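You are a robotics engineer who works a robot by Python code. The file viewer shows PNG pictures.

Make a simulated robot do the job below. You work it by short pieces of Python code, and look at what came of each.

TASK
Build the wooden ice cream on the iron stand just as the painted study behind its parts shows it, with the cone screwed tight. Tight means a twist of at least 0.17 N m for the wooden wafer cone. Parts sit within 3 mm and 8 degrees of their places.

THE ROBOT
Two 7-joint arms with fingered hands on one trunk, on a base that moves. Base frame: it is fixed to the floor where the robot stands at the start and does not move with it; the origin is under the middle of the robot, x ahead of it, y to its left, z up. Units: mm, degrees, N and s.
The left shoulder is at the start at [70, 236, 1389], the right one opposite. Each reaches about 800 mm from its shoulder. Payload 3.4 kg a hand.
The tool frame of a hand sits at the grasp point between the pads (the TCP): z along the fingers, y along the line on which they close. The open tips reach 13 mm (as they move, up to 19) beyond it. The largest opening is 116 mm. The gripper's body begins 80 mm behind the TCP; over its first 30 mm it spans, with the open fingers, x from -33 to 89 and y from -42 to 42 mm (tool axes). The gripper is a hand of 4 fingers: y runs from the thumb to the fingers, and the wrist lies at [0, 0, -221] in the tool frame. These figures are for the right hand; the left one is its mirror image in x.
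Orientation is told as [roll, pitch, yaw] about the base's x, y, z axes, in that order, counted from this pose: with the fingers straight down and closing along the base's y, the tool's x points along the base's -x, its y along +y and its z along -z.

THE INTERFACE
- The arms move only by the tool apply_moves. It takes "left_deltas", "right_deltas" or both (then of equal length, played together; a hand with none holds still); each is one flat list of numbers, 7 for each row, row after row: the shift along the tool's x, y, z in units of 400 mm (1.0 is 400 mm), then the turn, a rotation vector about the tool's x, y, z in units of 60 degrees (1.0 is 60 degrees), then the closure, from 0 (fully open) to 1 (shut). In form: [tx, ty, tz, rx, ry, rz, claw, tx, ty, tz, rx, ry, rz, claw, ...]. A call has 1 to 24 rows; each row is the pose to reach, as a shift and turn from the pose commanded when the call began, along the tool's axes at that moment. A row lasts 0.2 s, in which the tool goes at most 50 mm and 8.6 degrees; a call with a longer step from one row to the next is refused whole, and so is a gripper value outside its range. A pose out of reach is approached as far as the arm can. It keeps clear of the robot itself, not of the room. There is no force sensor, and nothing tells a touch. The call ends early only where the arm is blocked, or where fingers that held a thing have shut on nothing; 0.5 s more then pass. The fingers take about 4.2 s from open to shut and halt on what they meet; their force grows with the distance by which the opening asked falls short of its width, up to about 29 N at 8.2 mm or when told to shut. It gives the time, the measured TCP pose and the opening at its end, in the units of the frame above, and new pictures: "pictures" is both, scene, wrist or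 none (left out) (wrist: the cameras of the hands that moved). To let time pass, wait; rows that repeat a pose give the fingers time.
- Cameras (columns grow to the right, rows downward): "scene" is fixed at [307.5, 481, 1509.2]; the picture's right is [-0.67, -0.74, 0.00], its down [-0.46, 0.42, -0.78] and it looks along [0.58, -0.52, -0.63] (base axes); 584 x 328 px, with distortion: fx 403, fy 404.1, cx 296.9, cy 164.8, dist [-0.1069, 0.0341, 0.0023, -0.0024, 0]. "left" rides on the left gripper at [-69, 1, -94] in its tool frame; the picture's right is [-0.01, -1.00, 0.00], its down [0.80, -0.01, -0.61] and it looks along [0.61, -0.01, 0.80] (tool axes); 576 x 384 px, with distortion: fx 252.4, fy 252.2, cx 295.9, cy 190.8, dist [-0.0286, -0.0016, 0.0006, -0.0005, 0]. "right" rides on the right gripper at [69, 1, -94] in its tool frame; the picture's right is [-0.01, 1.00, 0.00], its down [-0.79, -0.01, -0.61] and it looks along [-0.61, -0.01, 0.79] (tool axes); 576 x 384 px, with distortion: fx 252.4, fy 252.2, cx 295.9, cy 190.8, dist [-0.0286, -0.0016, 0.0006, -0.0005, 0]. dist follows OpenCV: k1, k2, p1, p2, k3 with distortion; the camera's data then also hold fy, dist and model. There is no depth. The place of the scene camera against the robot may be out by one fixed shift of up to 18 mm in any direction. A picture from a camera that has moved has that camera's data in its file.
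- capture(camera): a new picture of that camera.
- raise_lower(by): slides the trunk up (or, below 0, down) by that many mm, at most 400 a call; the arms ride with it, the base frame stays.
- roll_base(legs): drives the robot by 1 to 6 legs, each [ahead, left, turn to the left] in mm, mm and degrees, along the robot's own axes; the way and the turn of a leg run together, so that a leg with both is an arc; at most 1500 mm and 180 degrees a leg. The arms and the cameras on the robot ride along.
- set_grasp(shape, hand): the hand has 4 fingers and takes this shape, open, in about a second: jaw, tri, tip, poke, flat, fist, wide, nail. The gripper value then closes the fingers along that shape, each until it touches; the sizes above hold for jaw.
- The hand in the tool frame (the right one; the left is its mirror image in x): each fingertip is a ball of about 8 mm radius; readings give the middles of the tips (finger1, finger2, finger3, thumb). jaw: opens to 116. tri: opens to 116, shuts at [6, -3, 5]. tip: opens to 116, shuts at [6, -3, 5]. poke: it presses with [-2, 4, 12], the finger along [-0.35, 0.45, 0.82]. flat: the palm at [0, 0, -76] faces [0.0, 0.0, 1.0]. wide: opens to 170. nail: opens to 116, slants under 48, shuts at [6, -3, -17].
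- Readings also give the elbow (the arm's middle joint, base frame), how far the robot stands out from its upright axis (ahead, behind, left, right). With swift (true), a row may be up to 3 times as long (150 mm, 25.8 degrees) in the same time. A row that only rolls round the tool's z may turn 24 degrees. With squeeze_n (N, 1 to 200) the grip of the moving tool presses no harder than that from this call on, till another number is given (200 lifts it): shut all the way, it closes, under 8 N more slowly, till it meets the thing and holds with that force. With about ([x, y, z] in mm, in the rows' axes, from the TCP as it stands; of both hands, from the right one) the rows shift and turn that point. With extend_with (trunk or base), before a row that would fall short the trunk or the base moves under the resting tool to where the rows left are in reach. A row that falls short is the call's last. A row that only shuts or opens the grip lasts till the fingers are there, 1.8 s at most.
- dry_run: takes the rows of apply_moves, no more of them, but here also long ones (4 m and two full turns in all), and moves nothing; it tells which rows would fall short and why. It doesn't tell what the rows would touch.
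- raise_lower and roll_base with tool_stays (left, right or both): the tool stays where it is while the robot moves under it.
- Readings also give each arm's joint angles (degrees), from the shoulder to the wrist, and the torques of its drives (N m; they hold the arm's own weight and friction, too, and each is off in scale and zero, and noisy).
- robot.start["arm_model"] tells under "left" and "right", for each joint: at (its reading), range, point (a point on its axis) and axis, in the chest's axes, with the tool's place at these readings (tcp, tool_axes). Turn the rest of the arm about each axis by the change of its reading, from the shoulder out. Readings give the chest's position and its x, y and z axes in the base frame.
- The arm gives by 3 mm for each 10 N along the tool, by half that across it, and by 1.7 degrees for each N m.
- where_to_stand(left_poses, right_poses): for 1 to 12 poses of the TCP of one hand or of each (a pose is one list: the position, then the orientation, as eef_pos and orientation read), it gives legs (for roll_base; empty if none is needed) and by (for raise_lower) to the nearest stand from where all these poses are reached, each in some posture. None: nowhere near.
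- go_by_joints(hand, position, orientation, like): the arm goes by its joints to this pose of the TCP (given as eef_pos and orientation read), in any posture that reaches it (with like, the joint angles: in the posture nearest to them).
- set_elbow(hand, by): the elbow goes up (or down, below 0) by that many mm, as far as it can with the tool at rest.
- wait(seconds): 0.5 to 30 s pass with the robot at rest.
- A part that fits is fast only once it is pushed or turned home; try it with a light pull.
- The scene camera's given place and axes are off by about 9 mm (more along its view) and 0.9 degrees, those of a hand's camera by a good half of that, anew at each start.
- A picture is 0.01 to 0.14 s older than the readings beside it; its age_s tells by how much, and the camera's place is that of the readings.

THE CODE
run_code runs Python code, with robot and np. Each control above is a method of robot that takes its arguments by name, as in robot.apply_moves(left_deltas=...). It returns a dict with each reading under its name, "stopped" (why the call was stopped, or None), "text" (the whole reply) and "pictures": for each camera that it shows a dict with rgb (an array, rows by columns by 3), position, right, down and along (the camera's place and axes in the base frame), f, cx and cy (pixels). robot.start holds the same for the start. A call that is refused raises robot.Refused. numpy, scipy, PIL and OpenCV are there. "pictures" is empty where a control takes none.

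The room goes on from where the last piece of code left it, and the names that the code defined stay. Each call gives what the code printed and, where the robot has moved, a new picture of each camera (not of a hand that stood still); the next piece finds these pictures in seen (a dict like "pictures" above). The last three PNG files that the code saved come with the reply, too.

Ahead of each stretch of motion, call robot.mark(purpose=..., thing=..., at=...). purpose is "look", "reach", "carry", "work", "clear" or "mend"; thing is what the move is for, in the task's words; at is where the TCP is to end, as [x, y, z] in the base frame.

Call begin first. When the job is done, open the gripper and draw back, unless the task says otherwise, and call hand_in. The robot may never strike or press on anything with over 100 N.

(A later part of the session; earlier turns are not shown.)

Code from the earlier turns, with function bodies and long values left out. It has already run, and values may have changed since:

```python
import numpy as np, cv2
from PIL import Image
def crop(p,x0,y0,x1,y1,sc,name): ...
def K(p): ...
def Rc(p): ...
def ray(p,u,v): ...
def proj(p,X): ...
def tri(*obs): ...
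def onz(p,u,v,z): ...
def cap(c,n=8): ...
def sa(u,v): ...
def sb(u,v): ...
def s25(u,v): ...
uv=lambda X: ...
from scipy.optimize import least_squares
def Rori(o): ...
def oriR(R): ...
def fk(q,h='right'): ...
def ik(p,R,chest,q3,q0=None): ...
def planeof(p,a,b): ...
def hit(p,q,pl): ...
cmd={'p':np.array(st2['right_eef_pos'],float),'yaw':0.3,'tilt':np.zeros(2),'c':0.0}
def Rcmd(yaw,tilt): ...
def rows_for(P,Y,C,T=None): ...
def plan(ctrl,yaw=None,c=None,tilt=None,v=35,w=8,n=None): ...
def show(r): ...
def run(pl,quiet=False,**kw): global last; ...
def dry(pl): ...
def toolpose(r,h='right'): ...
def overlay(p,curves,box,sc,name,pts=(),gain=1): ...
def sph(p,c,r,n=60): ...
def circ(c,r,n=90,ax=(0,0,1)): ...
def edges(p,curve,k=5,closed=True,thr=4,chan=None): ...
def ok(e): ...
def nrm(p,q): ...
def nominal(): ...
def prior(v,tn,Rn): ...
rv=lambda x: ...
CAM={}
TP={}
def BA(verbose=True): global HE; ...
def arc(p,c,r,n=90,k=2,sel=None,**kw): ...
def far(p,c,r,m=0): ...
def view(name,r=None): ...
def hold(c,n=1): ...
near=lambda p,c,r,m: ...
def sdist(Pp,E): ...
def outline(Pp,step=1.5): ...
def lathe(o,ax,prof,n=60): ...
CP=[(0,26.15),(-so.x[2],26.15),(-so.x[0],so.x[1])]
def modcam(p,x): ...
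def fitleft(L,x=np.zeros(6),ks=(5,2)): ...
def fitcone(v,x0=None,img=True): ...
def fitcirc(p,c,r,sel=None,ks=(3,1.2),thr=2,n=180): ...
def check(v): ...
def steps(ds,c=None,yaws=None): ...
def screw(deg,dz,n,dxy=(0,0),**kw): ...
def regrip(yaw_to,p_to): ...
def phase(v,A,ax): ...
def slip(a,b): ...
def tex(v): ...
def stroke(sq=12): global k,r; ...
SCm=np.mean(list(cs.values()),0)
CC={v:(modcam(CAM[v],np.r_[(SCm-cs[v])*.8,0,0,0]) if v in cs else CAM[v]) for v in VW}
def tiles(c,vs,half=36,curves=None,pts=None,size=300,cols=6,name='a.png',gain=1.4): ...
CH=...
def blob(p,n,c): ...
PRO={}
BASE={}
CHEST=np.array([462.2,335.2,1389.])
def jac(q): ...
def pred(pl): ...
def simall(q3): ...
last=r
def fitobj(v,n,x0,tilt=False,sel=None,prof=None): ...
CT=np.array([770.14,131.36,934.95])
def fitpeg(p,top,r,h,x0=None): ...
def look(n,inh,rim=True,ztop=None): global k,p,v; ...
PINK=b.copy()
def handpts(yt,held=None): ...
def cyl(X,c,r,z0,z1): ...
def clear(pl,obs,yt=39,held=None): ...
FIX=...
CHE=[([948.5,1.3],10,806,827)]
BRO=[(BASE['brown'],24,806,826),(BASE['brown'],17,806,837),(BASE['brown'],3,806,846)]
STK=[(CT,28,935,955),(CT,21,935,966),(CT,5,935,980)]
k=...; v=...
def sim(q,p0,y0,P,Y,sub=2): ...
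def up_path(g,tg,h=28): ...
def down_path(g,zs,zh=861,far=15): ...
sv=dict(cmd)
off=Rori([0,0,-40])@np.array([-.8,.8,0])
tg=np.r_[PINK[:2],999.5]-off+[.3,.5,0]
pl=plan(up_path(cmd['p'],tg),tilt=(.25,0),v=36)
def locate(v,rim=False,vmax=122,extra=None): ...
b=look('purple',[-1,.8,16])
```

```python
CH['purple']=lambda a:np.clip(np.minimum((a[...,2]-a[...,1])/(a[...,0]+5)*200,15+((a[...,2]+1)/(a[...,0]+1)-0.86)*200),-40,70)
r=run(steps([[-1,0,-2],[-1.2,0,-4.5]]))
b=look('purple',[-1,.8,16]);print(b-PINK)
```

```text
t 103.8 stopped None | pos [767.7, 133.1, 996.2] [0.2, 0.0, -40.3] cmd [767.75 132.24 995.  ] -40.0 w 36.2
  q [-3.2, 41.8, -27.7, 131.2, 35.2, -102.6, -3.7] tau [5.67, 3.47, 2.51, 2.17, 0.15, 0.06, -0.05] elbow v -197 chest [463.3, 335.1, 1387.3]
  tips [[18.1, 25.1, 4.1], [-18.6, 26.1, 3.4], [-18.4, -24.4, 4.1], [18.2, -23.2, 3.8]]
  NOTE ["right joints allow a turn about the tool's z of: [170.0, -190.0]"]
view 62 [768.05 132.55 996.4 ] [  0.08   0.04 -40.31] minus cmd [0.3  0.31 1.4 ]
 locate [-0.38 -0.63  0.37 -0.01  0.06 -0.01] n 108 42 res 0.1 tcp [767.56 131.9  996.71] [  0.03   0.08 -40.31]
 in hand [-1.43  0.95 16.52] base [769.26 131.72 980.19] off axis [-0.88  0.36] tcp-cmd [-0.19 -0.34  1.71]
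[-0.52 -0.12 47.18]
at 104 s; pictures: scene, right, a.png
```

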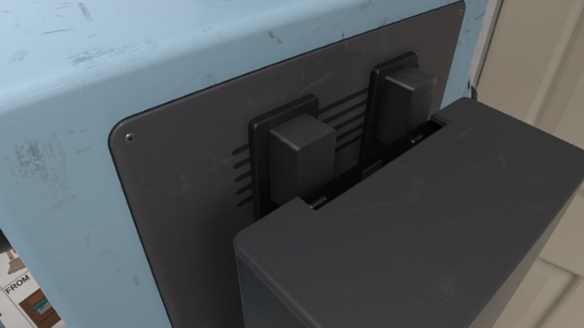

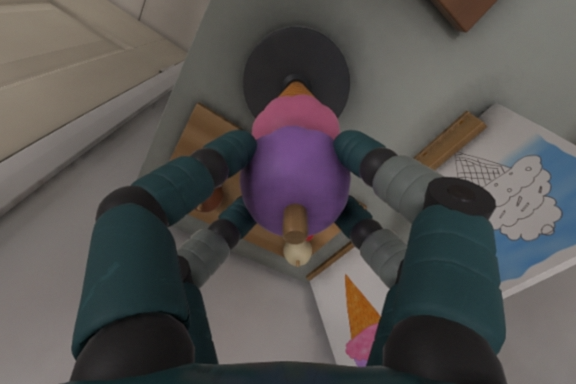

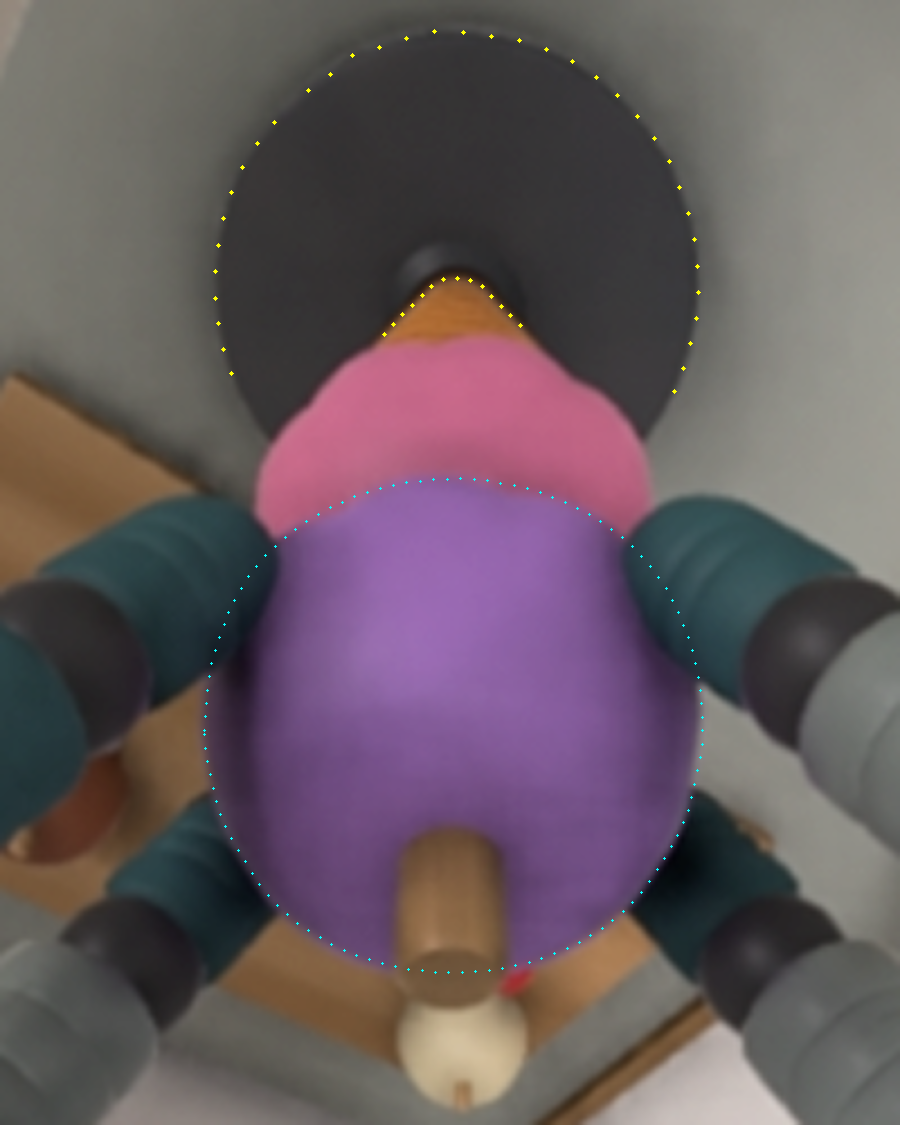

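```python
r=run(steps([[.6,0,-1.5],[.6,0,-4],[.6,0,-7.5]]))
b=look('purple',[-1,.8,16]);print(b-PINK)
if b[2]<974.5:
    robot.mark(purpose="work",thing="purple scoop",at=[768.3,131.8,980.5])
    r=run(steps([[0,0,-4],[0,0,-8],[0,0,-10.5],[0,0,-12]]))
    b=look('purple',[-1,.8,16]);print(b-PINK)
```

```text
t 104.9 stopped None | pos [768.8, 133.9, 989.4] [0.1, 0.0, -40.3] cmd [768.35 132.24 987.5 ] -40.0 w 36.3
  q [-3.4, 41.6, -28.3, 130.1, 34.5, -101.4, -4.0] tau [5.61, 2.77, 2.21, 2.75, 0.31, 0.07, 0.06] elbow v -198 chest [463.4, 335.0, 1387.3]
  tips [[18.1, 25.1, 4.1], [-18.6, 26.1, 3.4], [-18.4, -24.4, 4.1], [18.2, -23.2, 3.8]]
  NOTE ["right joints allow a turn about the tool's z of: [170.0, -190.0]"]
view 63 [768.48 133.25 989.51] [  0.07   0.01 -40.28] minus cmd [0.13 1.01 2.01]
 locate [ 0.15 -1.38  0.2  -0.04  0.05 -0.01] n 108 45 res 0.1 tcp [768.54 131.81 989.69] [  0.01   0.03 -40.29]
 in hand [-1.45  0.78 16.49] base [770.15 131.47 973.21] off axis [0.01 0.11] tcp-cmd [ 0.19 -0.43  2.19]
[ 0.37 -0.36 40.19]
t 106.0 stopped None | pos [769.0, 133.2, 978.6] [0.2, -0.2, -40.3] cmd [768.35 132.24 975.5 ] -40.0 w 36.3
  q [-3.8, 41.5, -29.1, 128.6, 33.4, -99.6, -4.4] tau [5.13, 1.39, 0.95, 1.18, 0.44, 0.1, -0.01] elbow v -196 chest [462.7, 335.1, 1387.4]
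  tips [[18.1, 25.1, 4.1], [-18.6, 26.1, 3.4], [-18.4, -24.4, 4.1], [18.2, -23.2, 3.8]]
  NOTE ["right joints allow a turn about the tool's z of: [170.0, -190.0]"]
view 64 [768.75 133.25 977.91] [  0.11  -0.21 -40.29] minus cmd [0.39 1.02 2.41]
 locate [-0.16 -1.22  1.44 -0.03  0.1  -0.01] n 108 57 res 0.1 tcp [768.41 131.97 979.29] [  0.02  -0.16 -40.3 ]
 in hand [-1.53  0.66 16.31] base [770.04 131.46 962.98] off axis [-0.1  0.1] tcp-cmd [ 0.06 -0.27  3.79]
[ 0.26 -0.38 29.97]
at 106 s; pictures: scene, right, a.png
```

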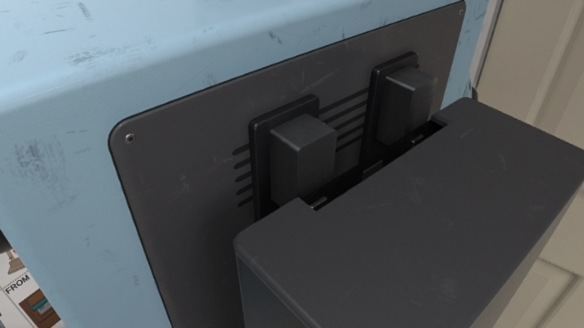

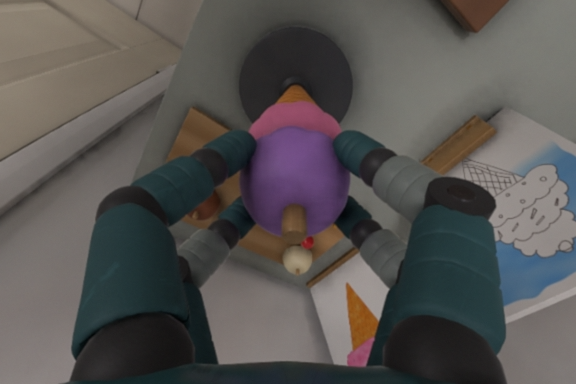

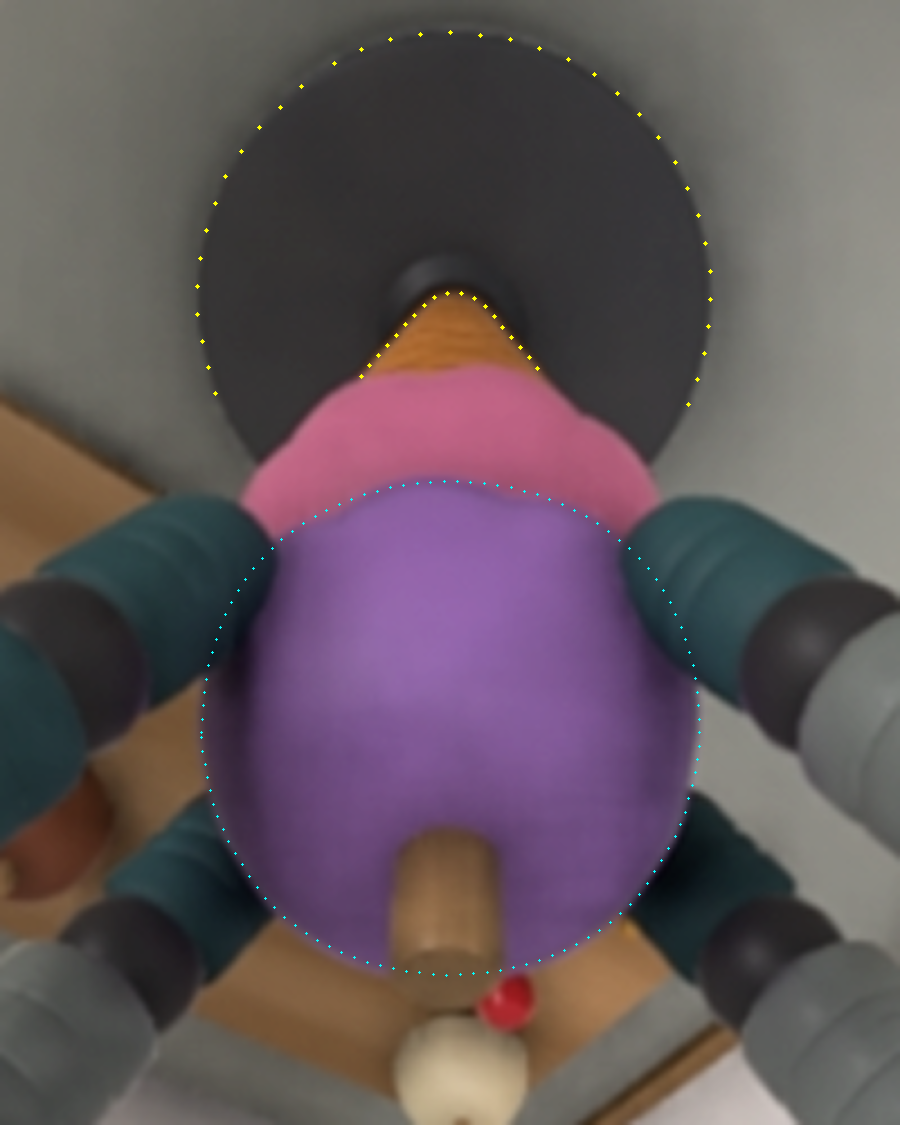

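```python
b0=b.copy()
r=run(steps([[0,0,-1.5],[0,0,-2.8]]))
b=look('purple',[-1,.8,16]);print(b-b0)
if b[2]-b0[2]>-0.9:
    robot.mark(purpose="clear",thing="purple scoop",at=[770,131,1040])
    P=cmd['p']+[0.6,0,3.5]
    r=run(([P,P],[cmd['yaw']]*2,[1.0,0.47],None))
    b=look('purple',[-1,.8,16]);PURP=b.copy();print(b-PINK)
```

```text
t 107.0 stopped None | pos [769.2, 133.2, 978.3] [0.2, -0.2, -40.3] cmd [768.35 132.24 972.7 ] -40.0 w 36.3
  q [-3.7, 41.5, -29.0, 128.3, 33.5, -99.4, -4.6] tau [3.46, 2.94, 0.62, -0.31, 0.2, 0.17, 0.02] elbow v -196 chest [460.8, 336.5, 1387.7]
  tips [[18.1, 25.1, 4.1], [-18.6, 26.1, 3.4], [-18.4, -24.4, 4.1], [18.2, -23.2, 3.8]]
  NOTE ["right joints allow a turn about the tool's z of: [170.0, -190.0]"]
view 65 [768.91 133.2  977.63] [  0.13  -0.23 -40.29] minus cmd [0.56 0.96 4.93]
 locate [-0.18 -1.25  1.2  -0.05  0.08 -0.01] n 108 56 res 0.11 tcp [768.6  131.86 978.79] [  0.04  -0.2  -40.3 ]
 in hand [-1.6   0.6  16.15] base [770.26 131.25 962.65] off axis [ 0.12 -0.11] tcp-cmd [ 0.25 -0.37  6.09]
[ 0.21 -0.21 -0.34]
t 108.6 stopped None | pos [769.3, 132.7, 976.9] [0.0, -0.1, -40.2] cmd [768.95 132.24 976.2 ] -40.0 w 60.7
  q [-3.8, 41.5, -29.2, 128.2, 33.4, -99.3, -4.5] tau [7.09, 1.99, 2.12, 2.2, 0.22, 0.03, 0.02] elbow v -196 chest [462.5, 335.4, 1387.7]
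  tips [[19.6, 39.9, 3.7], [-19.2, 39.1, 3.5], [-19.5, -39.1, 3.9], [18.2, -38.9, 5.2]]
  NOTE ["right joints allow a turn about the tool's z of: [170.0, -190.0]"]
view 66 [768.73 133.05 976.78] [  0.03  -0.05 -40.25] minus cmd [-0.22  0.81  0.58]
 locate [ 0.01 -0.97  0.53 -0.02  0.07 -0.01] n 108 57 res 0.1 tcp [768.6  132.04 977.26] [ -0.03  -0.01 -40.26]
 in hand [-1.91  0.29 15.13] base [770.25 131.01 962.13] off axis [ 0.11 -0.35] tcp-cmd [-0.35 -0.2   1.06]
[ 0.47 -0.83 29.11]
at 109 s; pictures: scene, right, a.png
```

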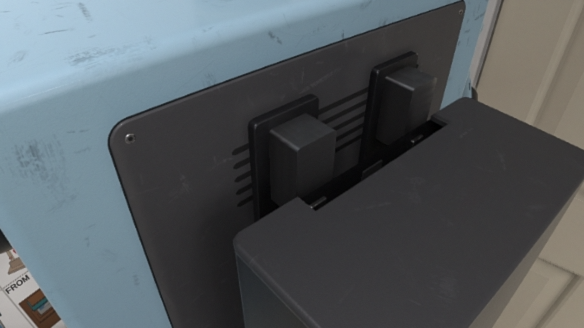

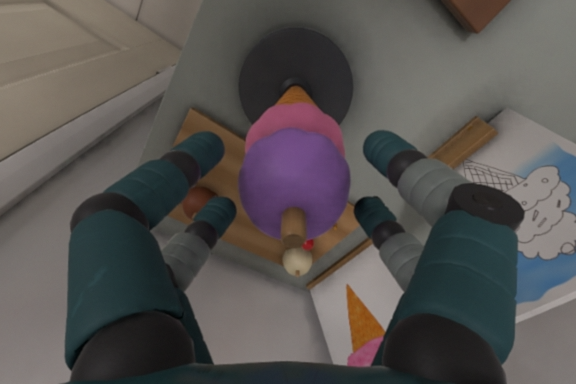

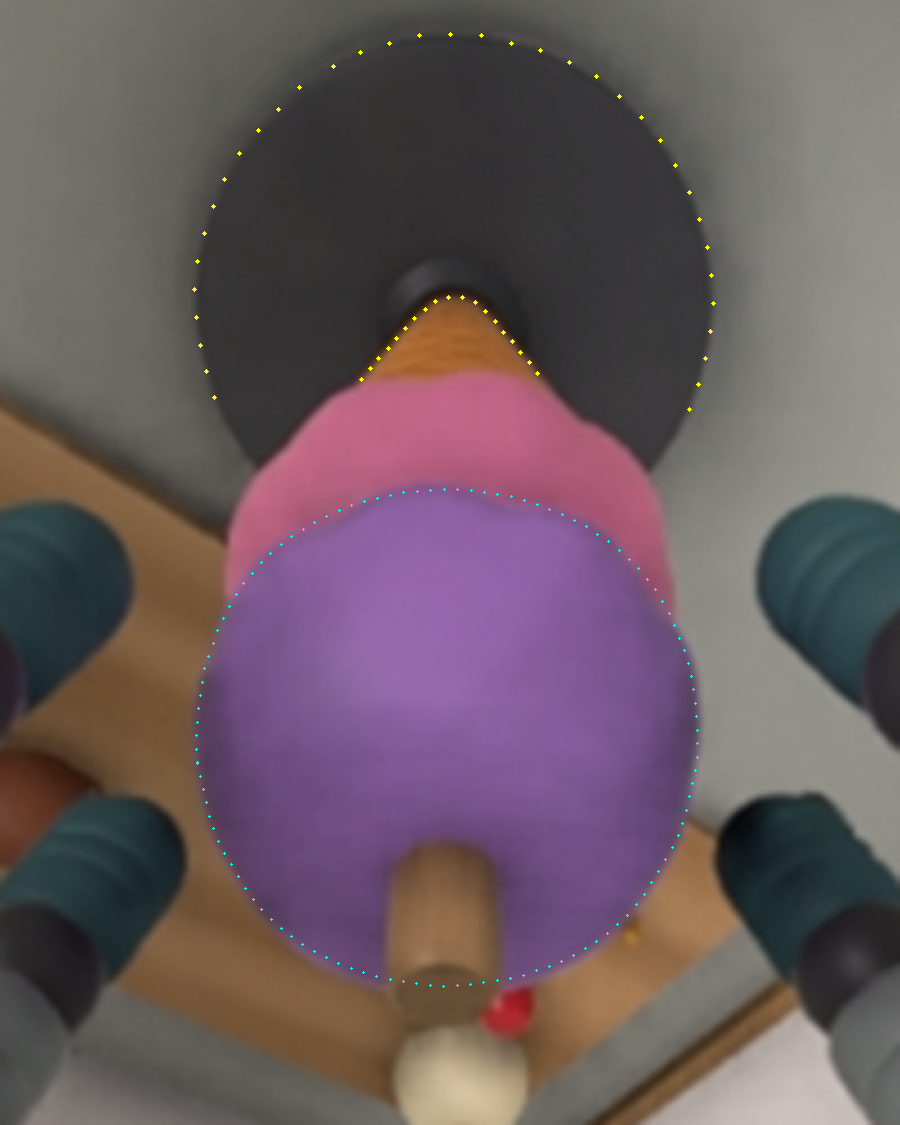

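```python
robot.mark(purpose="reach",thing="brown scoop",at=[796.5,-57.5,822.5])
STK=[(CT,28,935,985),(CT,21,935,995),(CT,5,935,1009)]
pl=plan(down_path(BASE['brown']+[.3,-.3,0],1036),v=38);o=pred(pl);clear(pl,FIX+CHE+STK);print(pl[0])
if min(a[1][1] for a in o)>-256:
    r=run(pl)
    v=str(k);k+=1;p=view(v);CC[v]=p;vb1=v
    x,e=fitobj(v,'brown',BASE['brown']);t,R=TP[v];print(x,x-t)
    overlay(p,[outline(proj(p,lathe(x,(0,0,1),PRO['brown'])),3)],(195,60,395,240),5,'a.png',gain=1.5)
```

```text
elbow v [-197, -200, -215, -231, -242, -246, -245, -242, -236, -226, -219, -215] q end [-13.  47. -12.  95.  44. -72. -38.]
clearance [7, 7, 18, 23, 30, 47, 65, 83, 78, 72, 59, 53]
[[ 768.96  132.21  988.03]
 [ 769.15  130.91 1012.27]
 [ 771.97  111.65 1041.21]
 [ 777.31   75.22 1045.1 ]
 [ 782.62   39.03 1037.77]
 [ 787.59    5.1  1023.09]
 [ 791.88  -24.18 1000.48]
 [ 794.89  -44.72  969.63]
 [ 796.34  -54.59  933.74]
 [ 796.76  -57.44  897.12]
 [ 796.8   -57.75  872.83]
 [ 796.8   -57.76  861.  ]]
t 111.5 stopped None | pos [796.5, -56.6, 862.5] [0.1, 0.0, -40.2] cmd [796.8  -57.76 861.  ] -40.0 w 60.7
  q [-11.3, 53.0, -17.7, 95.3, 47.6, -68.3, -33.5] tau [5.64, 6.85, 2.95, 1.43, 0.13, 0.07, 0.07] elbow v -235 chest [463.1, 335.1, 1387.0]
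  tips [[19.6, 39.9, 3.7], [-19.2, 39.1, 3.5], [-19.5, -39.1, 3.9], [18.2, -38.6, 5.6]]
  NOTE ["right joints allow a turn about the tool's z of: [260.0, -150.0]"]
view 67 [796.6  -56.75 862.27] [  0.11   0.05 -40.26] minus cmd [-0.2   1.01  1.27]
[797.5  -56.76 804.48] [  0.9   -0.02 -57.78]
at 112 s; pictures: scene, right, a.png
```

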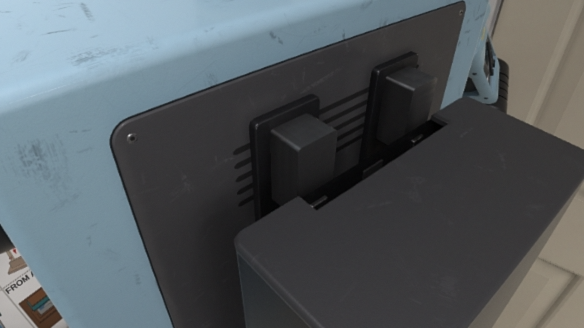

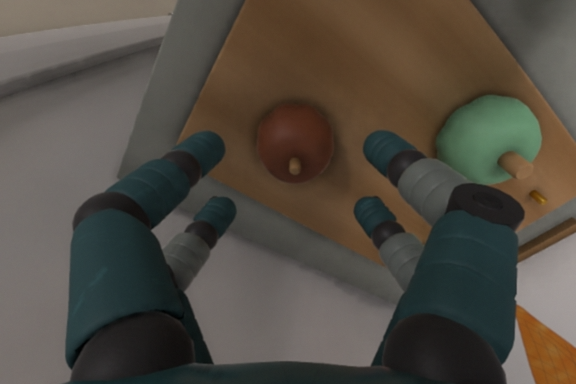

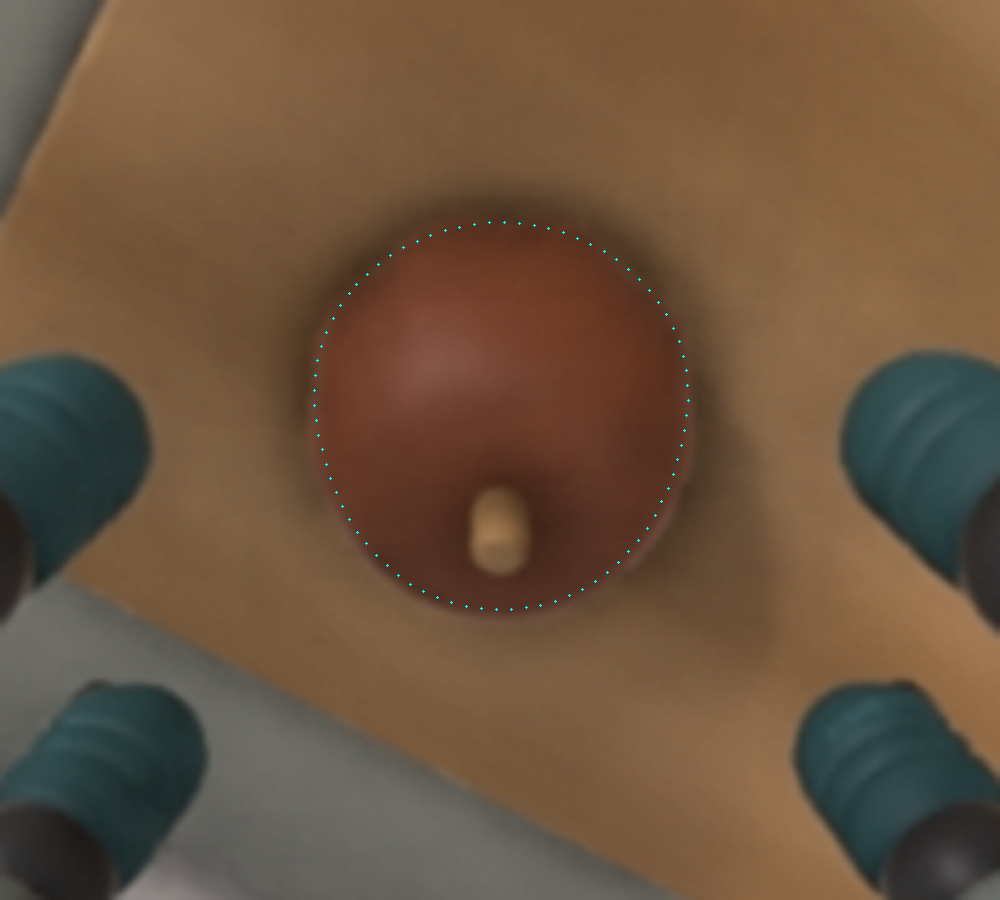

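```python
for vv in('58','61','67'):
    p_=CC[vv];cur=[]
    ims=overlay(p_,[],(0,0,220,220),4,'v%s.png'%vv,gain=1.3)
sv=dict(cmd)
for LIM in(-108.,-105.):
  for q3 in(None,-8,-2):
    cmd.update(p=np.array([797.5,-57,822.]))
    q=sim(last['right_joint angles'],sv['p'],-40,[cmd['p']],[-40])[-1][0] if q3 is None else ik(cmd['p'],Rori([0,0,-40]),CHEST,q3)[0]
    pl=plan([[797.5,-57,880],[785,10,940],[780,15,1040],[775,70,1058],[769,132,1055],[769,132,1028]],yaw=-60,v=38);o=sim(q,cmd['p'],-40,pl[0],pl[1],1)
    print(LIM,q3,(fk(q)[2][3]+CHEST).round(),[int(a[1][1]) for a in o]);
clear(pl,FIX+CHE+STK,23,(24,15.5));print(pl[0])
cmd.update(sv)
```

```text
-108.0 None [ 531.  -97. 1196.] [-221, -228, -236, -242, -246, -248, -247, -241, -227, -216, -212]
-108.0 -8 [ 517.  -58. 1163.] [-179, -182, -184, -184, -184, -182, -178, -203, -217, -212, -208]
-108.0 -2 [ 513.  -38. 1151.] [-157, -158, -157, -156, -153, -149, -171, -203, -217, -212, -208]
-105.0 None [ 531.  -97. 1196.] [-221, -228, -236, -242, -246, -248, -247, -241, -235, -230, -226]
-105.0 -8 [ 517.  -58. 1163.] [-179, -182, -184, -184, -184, -182, -191, -219, -232, -227, -223]
-105.0 -2 [ 513.  -38. 1151.] [-157, -158, -157, -156, -153, -149, -191, -219, -232, -227, -223]
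clearance [34, 44, 46, 37, 38, 45, 35, 30, 21, 14, 4]
[[ 797.3   -55.92  833.96]
 [ 795.95  -49.01  858.12]
 [ 793.04  -34.54  891.2 ]
 [ 789.75  -18.33  923.43]
 [ 786.36   -1.02  955.08]
 [ 782.91   18.11  985.66]
 [ 779.36   40.7  1013.71]
 [ 775.63   68.98 1035.84]
 [ 771.84  103.35 1045.39]
 [ 769.49  126.95 1038.47]
 [ 769.    132.   1028.  ]]
at 112 s; pictures: v58.png, v61.png, v67.png
```

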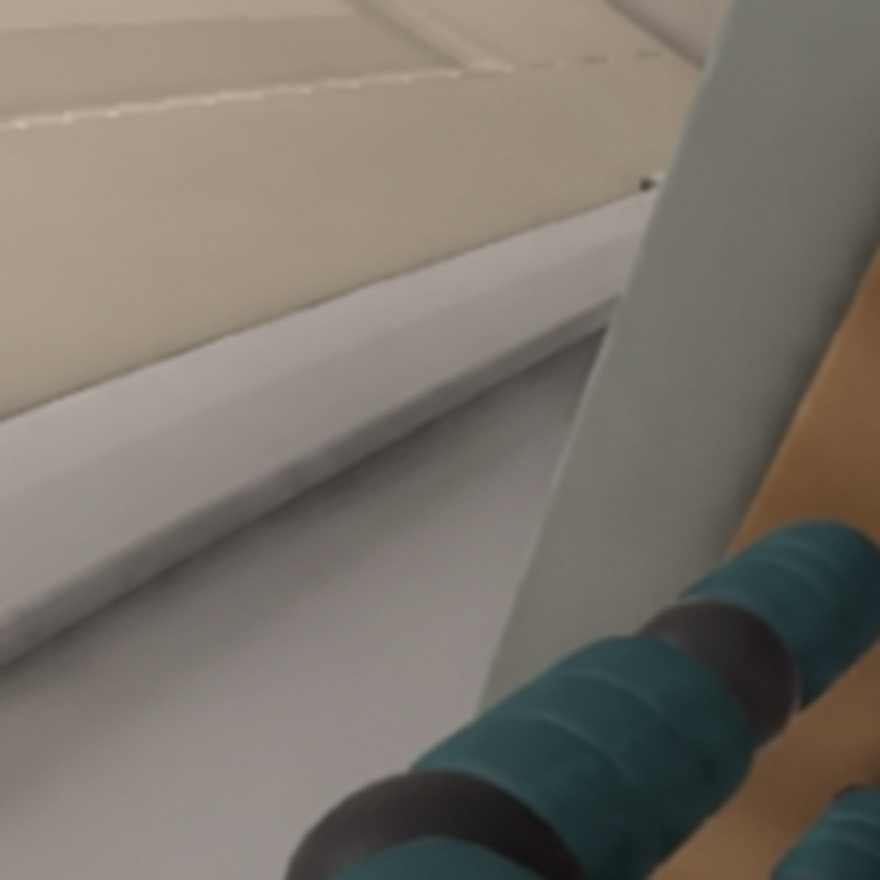

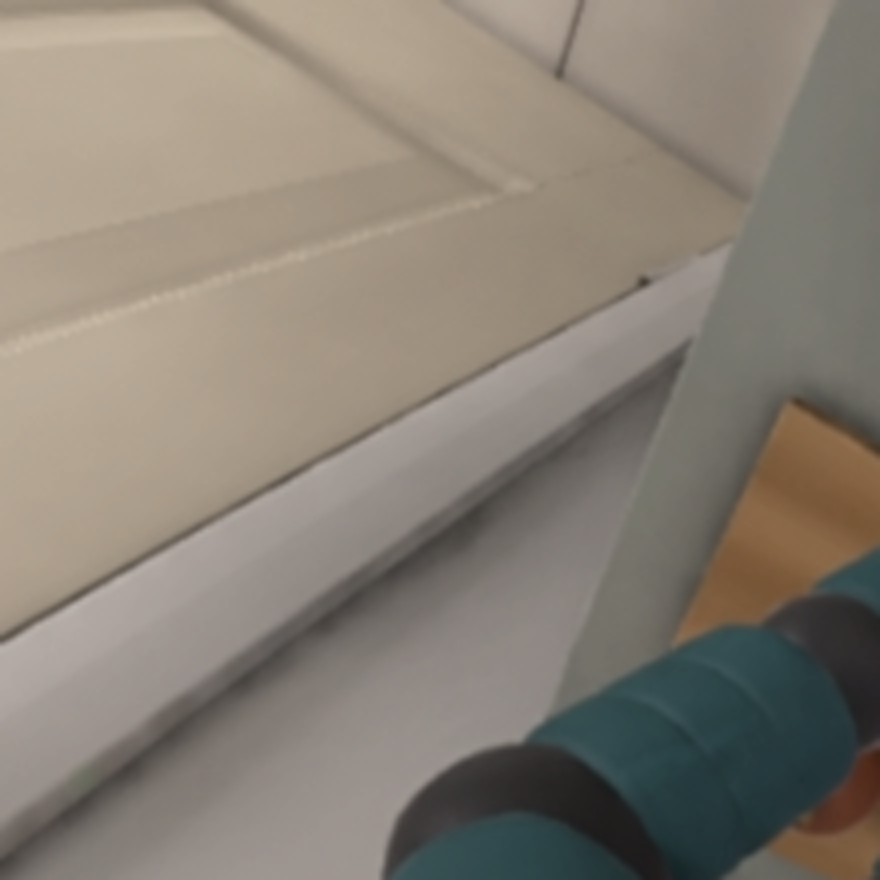

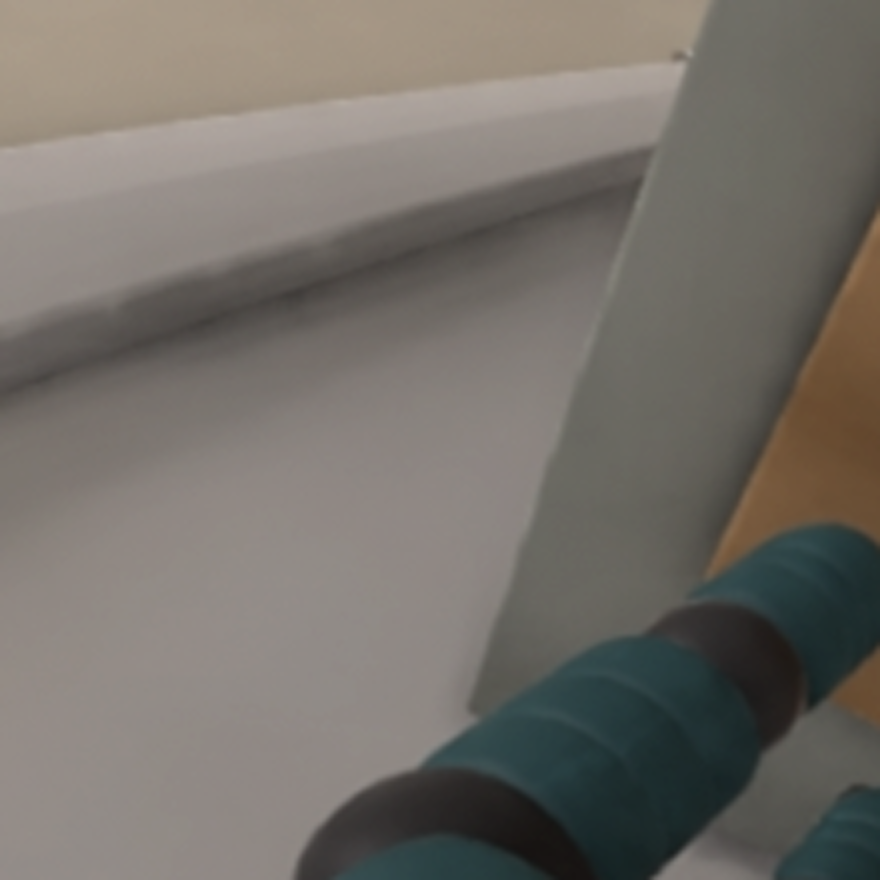

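```python
def vline(*obs):
    A=[];B=[]
    for vv,u_,v_ in obs:
        o,d=ray(CC[vv],u_/4,v_/4);n=np.array([d[1],-d[0]]);n/=np.linalg.norm(n);A.append(n);B.append(n@o[:2])
    return uv(np.r_[np.linalg.lstsq(np.array(A),np.array(B),rcond=None)[0],0])
print('casing',vline(('58',0,418),('61',0,638),('67',0,148)),vline(('58',0,625),('61',0,835),('67',0,332)),vline(('58',0,665),('61',0,862),('67',0,395)))
tg=cmd['p']+[.6,0,0]
r=run(plan([[*tg[:2],850],[*tg[:2],821.0]],n=4))
v=str(k);k+=1;p=view(v);CC[v]=p;vb2=v
x,e0=fitobj(v,'brown',BASE['brown']);t,R=TP[v];ih=R.T@(x-t);print(x,ih)
if np.linalg.norm(ih[:2])<2.5:
    r=run(hold(1.0),squeeze_n=20)
    v=str(k);k+=1;p=view(v);CC[v]=p;t,R=TP[v];vb3=v
    x,e=fitobj(v,'brown',t+R@(ih-[0,0,.5]));ih=R.T@(x-t);print(x,ih)
Image.fromarray(np.hstack([overlay(CC[vb2],[],(205,100,385,260),5,None,gain=1.7),overlay(p,[e0],(205,100,385,260),5,None,gain=1.7)])).save('a.png')
```

```text
casing [ 512.76 -357.06    0.  ] [ 568.89 -346.36    0.  ] [ 567.29 -362.49    0.  ]
t 112.8 stopped None | pos [797.9, -57.7, 823.8] [0.0, 0.2, -40.2] cmd [797.4  -57.76 821.  ] -40.0 w 60.7
  q [-7.4, 47.9, -21.4, 86.1, 45.2, -64.3, -37.2] tau [5.95, 6.97, 2.6, 1.07, 0.18, 0.04, 0.07] elbow v -214 chest [463.2, 335.1, 1387.0]
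  tips [[19.6, 39.9, 3.7], [-19.2, 39.1, 3.5], [-19.5, -39.1, 3.9], [18.2, -38.6, 5.6]]
  NOTE ["right joints allow a turn about the tool's z of: [260.0, -150.0]"]
view 68 [797.68 -57.82 823.22] [  0.03   0.22 -40.18] minus cmd [ 0.28 -0.07  2.22]
[797.65 -56.79 804.21] [ 0.62  0.76 19.01]
t 114.8 stopped None | pos [797.6, -57.6, 823.5] [0.0, 0.2, -40.3] cmd [797.4  -57.76 821.  ] -40.0 w 28.6
  q [-7.5, 47.9, -21.4, 86.1, 45.1, -64.3, -37.1] tau [6.53, 6.69, 3.2, 1.25, 0.19, 0.0, 0.0] elbow v -214 chest [463.2, 335.1, 1387.0]
  tips [[18.5, 22.3, 3.7], [-18.8, 21.9, 4.3], [-18.8, -19.3, 3.2], [19.3, -18.7, 2.8]]
  NOTE ["right joints allow a turn about the tool's z of: [260.0, -150.0]"]
view 69 [797.36 -57.71 822.94] [  0.02   0.21 -40.24] minus cmd [-0.04  0.05  1.94]
[799.02 -56.55 804.01] [-0.59  1.95 18.93]
at 115 s; pictures: scene, right, a.png
```

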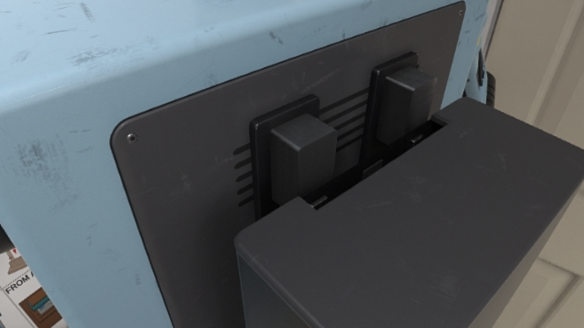

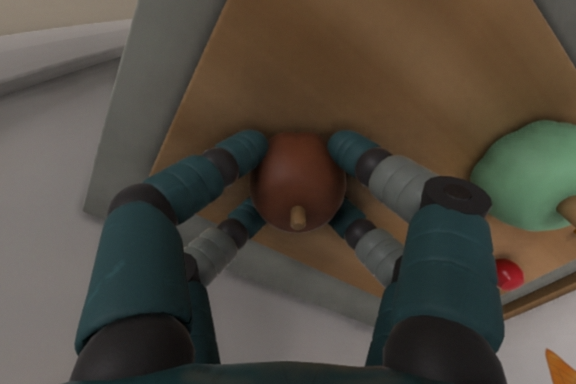

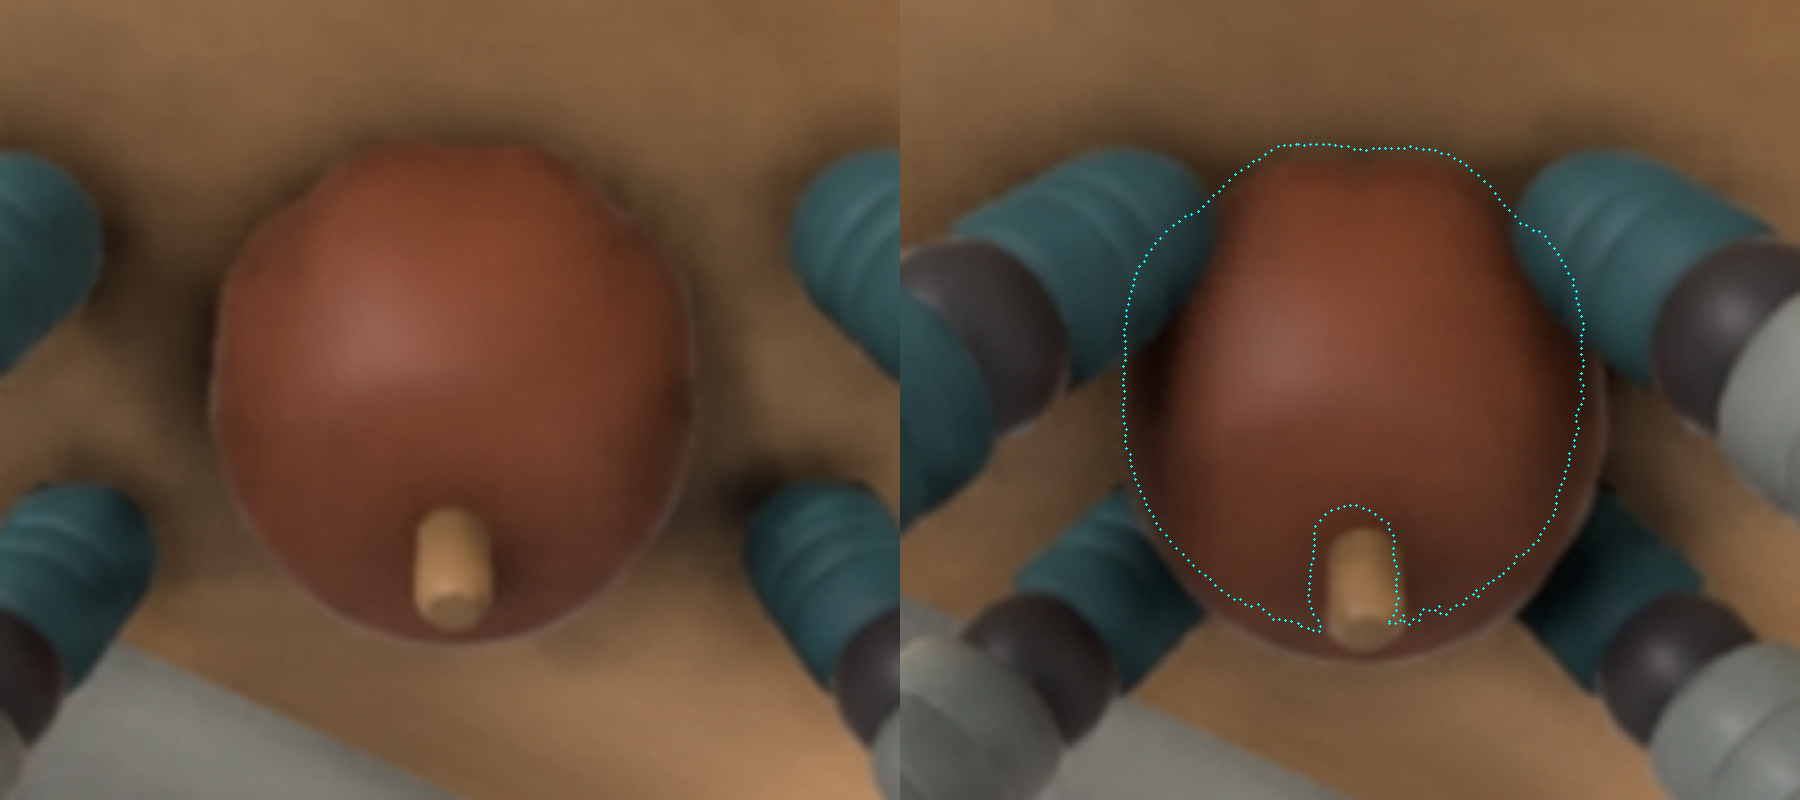

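```python
def pegprof(r,h):return [(-h,r),(-1.0,r),(0,r-.8)]
def fitpegs(vs,x,r=None,h=None,ks=(4,2,1.5)):
    x=np.array(x,float);D=np.zeros((len(vs),3))
    for kk in ks:
        E=[ok(edges(CC[v],outline(proj(CC[v],lathe(x[:3]+D[i],(0,0,1),pegprof(*x[3:]))),1),kk)) for i,v in enumerate(vs)]
        def f(y):
            d=y[5:].reshape(-1,3)
            return np.concatenate([sdist(proj(CC[v],lathe(y[:3]+d[i],(0,0,1),pegprof(*y[3:5]),24)),E[i]) for i,v in enumerate(vs)]+[np.tile(d.ravel()*.3,10)])
        so=least_squares(f,np.r_[x,D.ravel()],loss='soft_l1',f_scale=.4);x=so.x[:5];D=so.x[5:].reshape(-1,3)
    return x,D,E
vs=['11','44','35','34','46','1',vb1,vb2]
x,D,E=fitpegs(vs,[797,-57.2,845.5,3,9]);print(x,D)
t,R=TP[vb2];print('pre-grasp peg top in tool',R.T@(x[:3]+D[-1]-t))
BP=x.copy()
tiles(x[:3]-[0,0,4],vs,half=12,curves=lambda v:[outline(proj(CC[v],lathe(x[:3]+D[vs.index(v)],(0,0,1),pegprof(*x[3:]))))],cols=4)
def peginhand(v,ih,r,h,ks=(5,2,1.5)):
    t,R=TP[v];p=CAM[v];y=np.array(ih[:2],float)
    for kk in ks:
        m=lambda y:proj(p,lathe(t+R@np.r_[y,ih[2]],(0,0,1),pegprof(r,h)))
        e=ok(edges(p,outline(m(y),1),kk));y=least_squares(lambda y:sdist(m(y),e),y,loss='soft_l1',f_scale=.4).x
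    return np.r_[y,ih[2]]
z0=(R.T@(x[:3]+D[-1]-t))[2]
print([peginhand(vb3,[-1,1.8,z0-dz],*x[3:]) for dz in(0,1,2)])
```

```text
[796.98 -57.05 846.29   3.02   8.47] [[-0.13 -0.02 -0.1 ]
 [-1.21 -0.67  0.15]
 [-0.83 -0.05 -0.47]
 [-0.5  -0.11 -0.14]
 [ 0.78  0.25  0.45]
 [ 0.45 -0.04  0.17]
 [ 0.52  0.12 -0.25]
 [ 0.69  0.48  0.19]]
pre-grasp peg top in tool [  0.91   0.96 -23.25]
[array([ -1.43,   1.96, -23.25]), array([ -0.48,   1.96, -24.25]), array([  0.48,   1.96, -25.25])]
at 115 s; pictures: a.png
```

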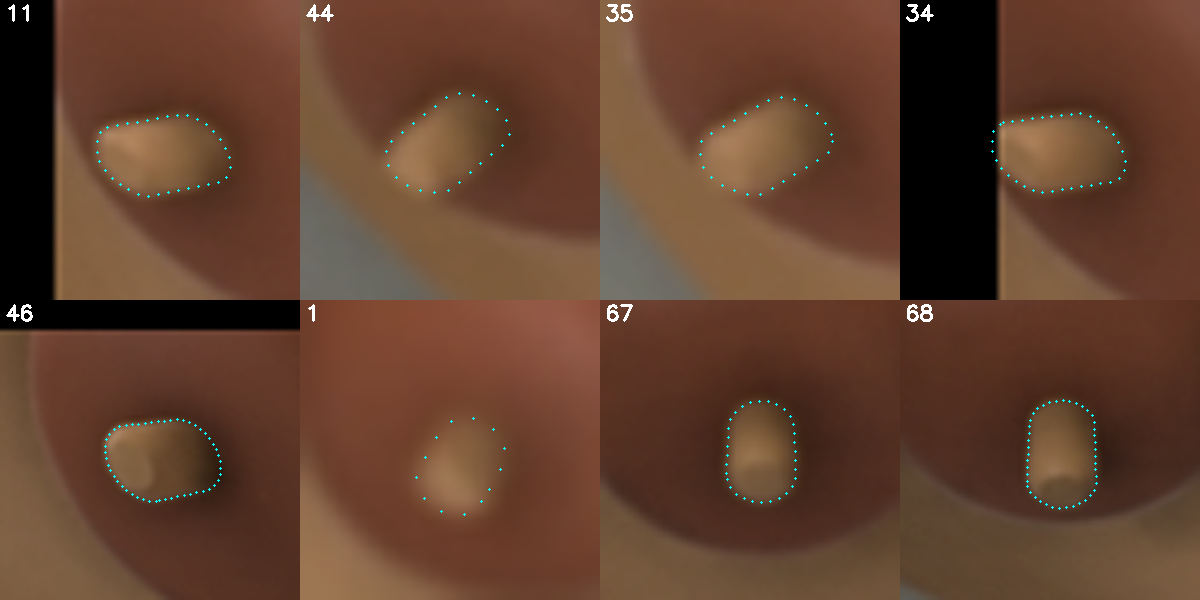

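```python
LIM=-106.
robot.mark(purpose="carry",thing="brown scoop",at=[768.2,130.7,1009])
IH=np.array([-.5,1.95,15.4]);TG=np.array([770.15,131.2])
tg=np.r_[TG,1026]-Rori([0,0,-60])@np.r_[IH[:2],0]-[.3,-.35,0]
pl=plan([[*cmd['p'][:2],900],[785,10,940],[780,15,1040],[775,70,1056],[*tg[:2],1052],tg],yaw=-60,v=36);o=pred(pl);clear(pl,FIX+CHE+STK,22,(24,15.5));dry(pl)
def look2(ih,pegz=-24.2):
    global k,v,p
    v=str(k);k+=1;p=view(v);pg=peginhand(v,[ih[0],ih[1],pegz],3.02,8.5)
    t,R,e2=locate(v);b=t+R@ih
    print(' peg in hand',pg,'base',b,'off target',b[:2]-TG,'tcp-cmd',t-cmd['p'])
    overlay(CC[v],[outline(proj(CC[v],lathe(PINK,(0,0,1),PRO['pink'])),4),outline(proj(CC[v],lathe(PURP,(0,0,1),PRO['purple'])),4),proj(CC[v],circ(SCm,54.68,45))],(205,20,385,260),5,'a.png',gain=1.3)
    return b,pg,t,R
if min(a[1][1] for a in o)>-256:
    r=run(pl);b,pg,t,R=look2(IH)
```

```text
elbow v [-221, -228, -236, -242, -246, -249, -249, -247, -239, -229, -223, -220] q end [   3.   47.  -29.  135.   43. -105.   21.]
clearance [33, 42, 54, 41, 40, 44, 43, 34, 27, 18, 11, 2]
every row is in reach
right fingertips at the last pose, as now bent (base frame): [[779.0, 159.0, 1023.0], [797.0, 126.0, 1023.0], [761.0, 105.0, 1023.0], [744.0, 139.0, 1024.0]]
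t 117.9 stopped None | pos [767.8, 133.3, 1028.8] [-0.2, 0.2, -60.1] cmd [ 767.91  131.01 1026.  ] -60.0 w 28.2
  q [3.9, 48.3, -31.0, 135.2, 44.1, -103.9, 23.0] tau [7.39, 3.2, 2.32, 2.25, 0.27, -0.04, -0.05] elbow v -225 chest [462.9, 335.7, 1387.7]
  tips [[19.7, 21.7, 3.6], [-18.8, 21.9, 4.3], [-18.8, -19.3, 3.2], [19.2, -18.7, 2.9]]
  NOTE ["right joints allow a turn about the tool's z of: [160.0, -210.0]"]
view 70 [ 767.66  132.82 1029.09] [ -0.09   0.21 -60.09] minus cmd [-0.25  1.81  3.09]
 locate [-1.39 -1.19 -0.15 -0.03  0.05 -0.01] n 111 19 res 0.09 tcp [ 766.17  131.57 1028.94] [ -0.15   0.2  -60.11]
 peg in hand [ -2.56   1.37 -24.2 ] base [ 768.04  132.14 1013.54] off target [-2.11  0.94] tcp-cmd [-1.75  0.56  2.94]
at 118 s; pictures: scene, right, a.png
```

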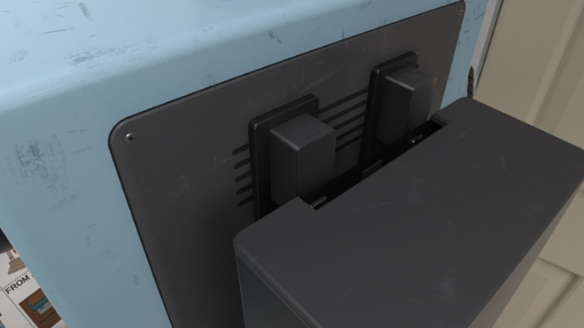

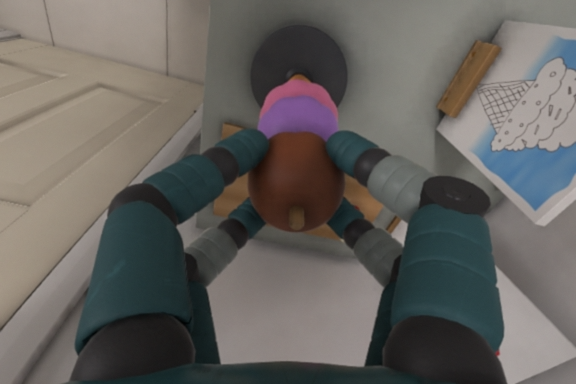

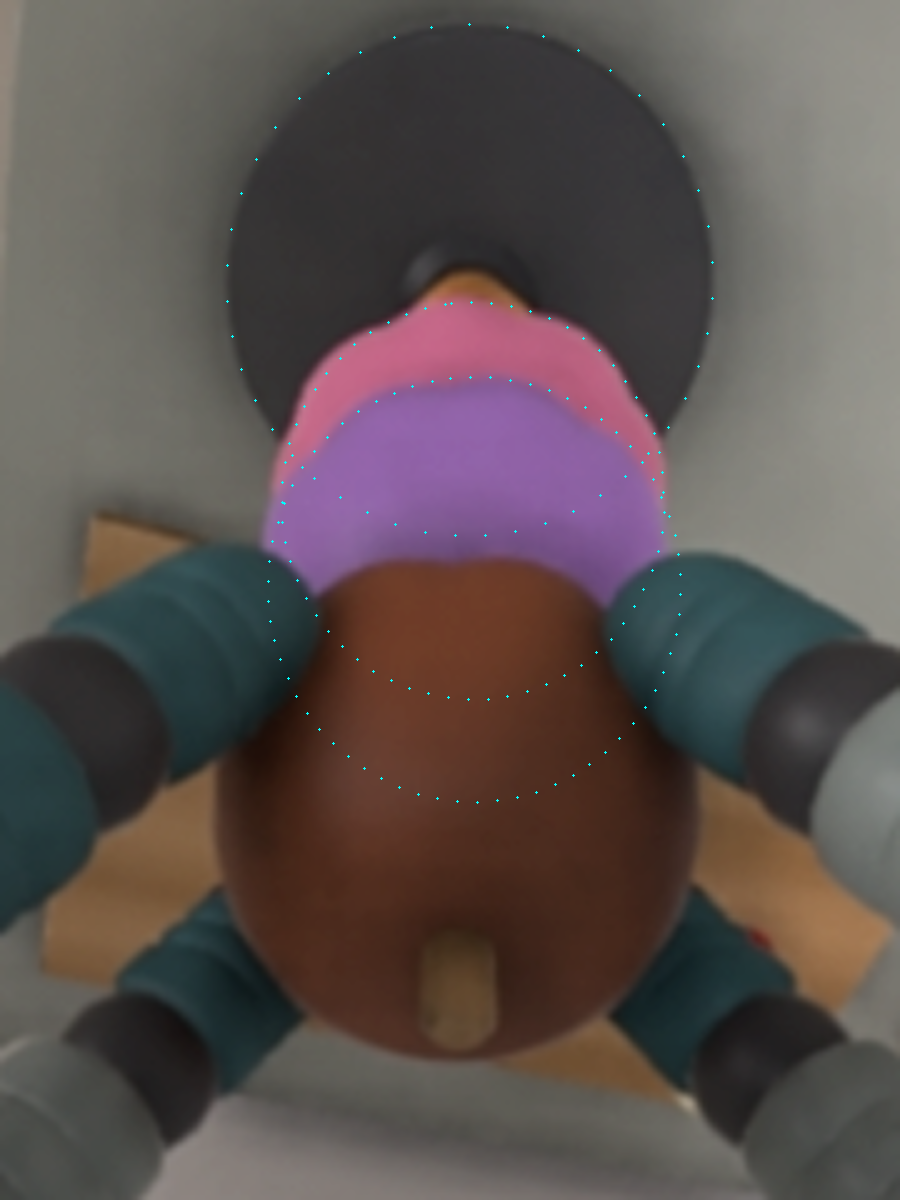

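```python
peginhand.__defaults__=((2,1.5,1.5),)
IH=np.array([-.7,1.3,15.4]);TG=np.array([769.8,131.2])
r=run(steps([[.8,.2,-1.5],[1.0,.2,-4]]))
b,pg,t,R=look2(IH)
```

```text
t 119.0 stopped None | pos [769.5, 132.3, 1024.3] [-0.1, 0.3, -60.1] cmd [ 768.91  131.21 1022.  ] -60.0 w 28.1
  q [3.7, 48.1, -31.4, 134.4, 43.5, -103.0, 22.6] tau [7.47, 3.03, 2.33, 1.78, 0.27, 0.08, 0.03] elbow v -223 chest [462.8, 335.7, 1387.7]
  tips [[19.7, 21.7, 3.6], [-18.8, 21.9, 4.3], [-18.8, -19.3, 3.2], [19.8, -19.2, 3.4]]
  NOTE ["right joints allow a turn about the tool's z of: [160.0, -210.0]"]
view 71 [ 769.27  132.25 1024.24] [ -0.05   0.28 -60.07] minus cmd [0.36 1.04 2.24]
 locate [-0.66 -0.36 -0.34  0.    0.03 -0.01] n 108 20 res 0.11 tcp [ 768.55  131.88 1023.88] [ -0.08   0.3  -60.08]
 peg in hand [ -0.29   1.26 -24.2 ] base [ 769.97  131.98 1008.47] off target [0.17 0.78] tcp-cmd [-0.36  0.67  1.88]
at 119 s; pictures: scene, right, a.png
```

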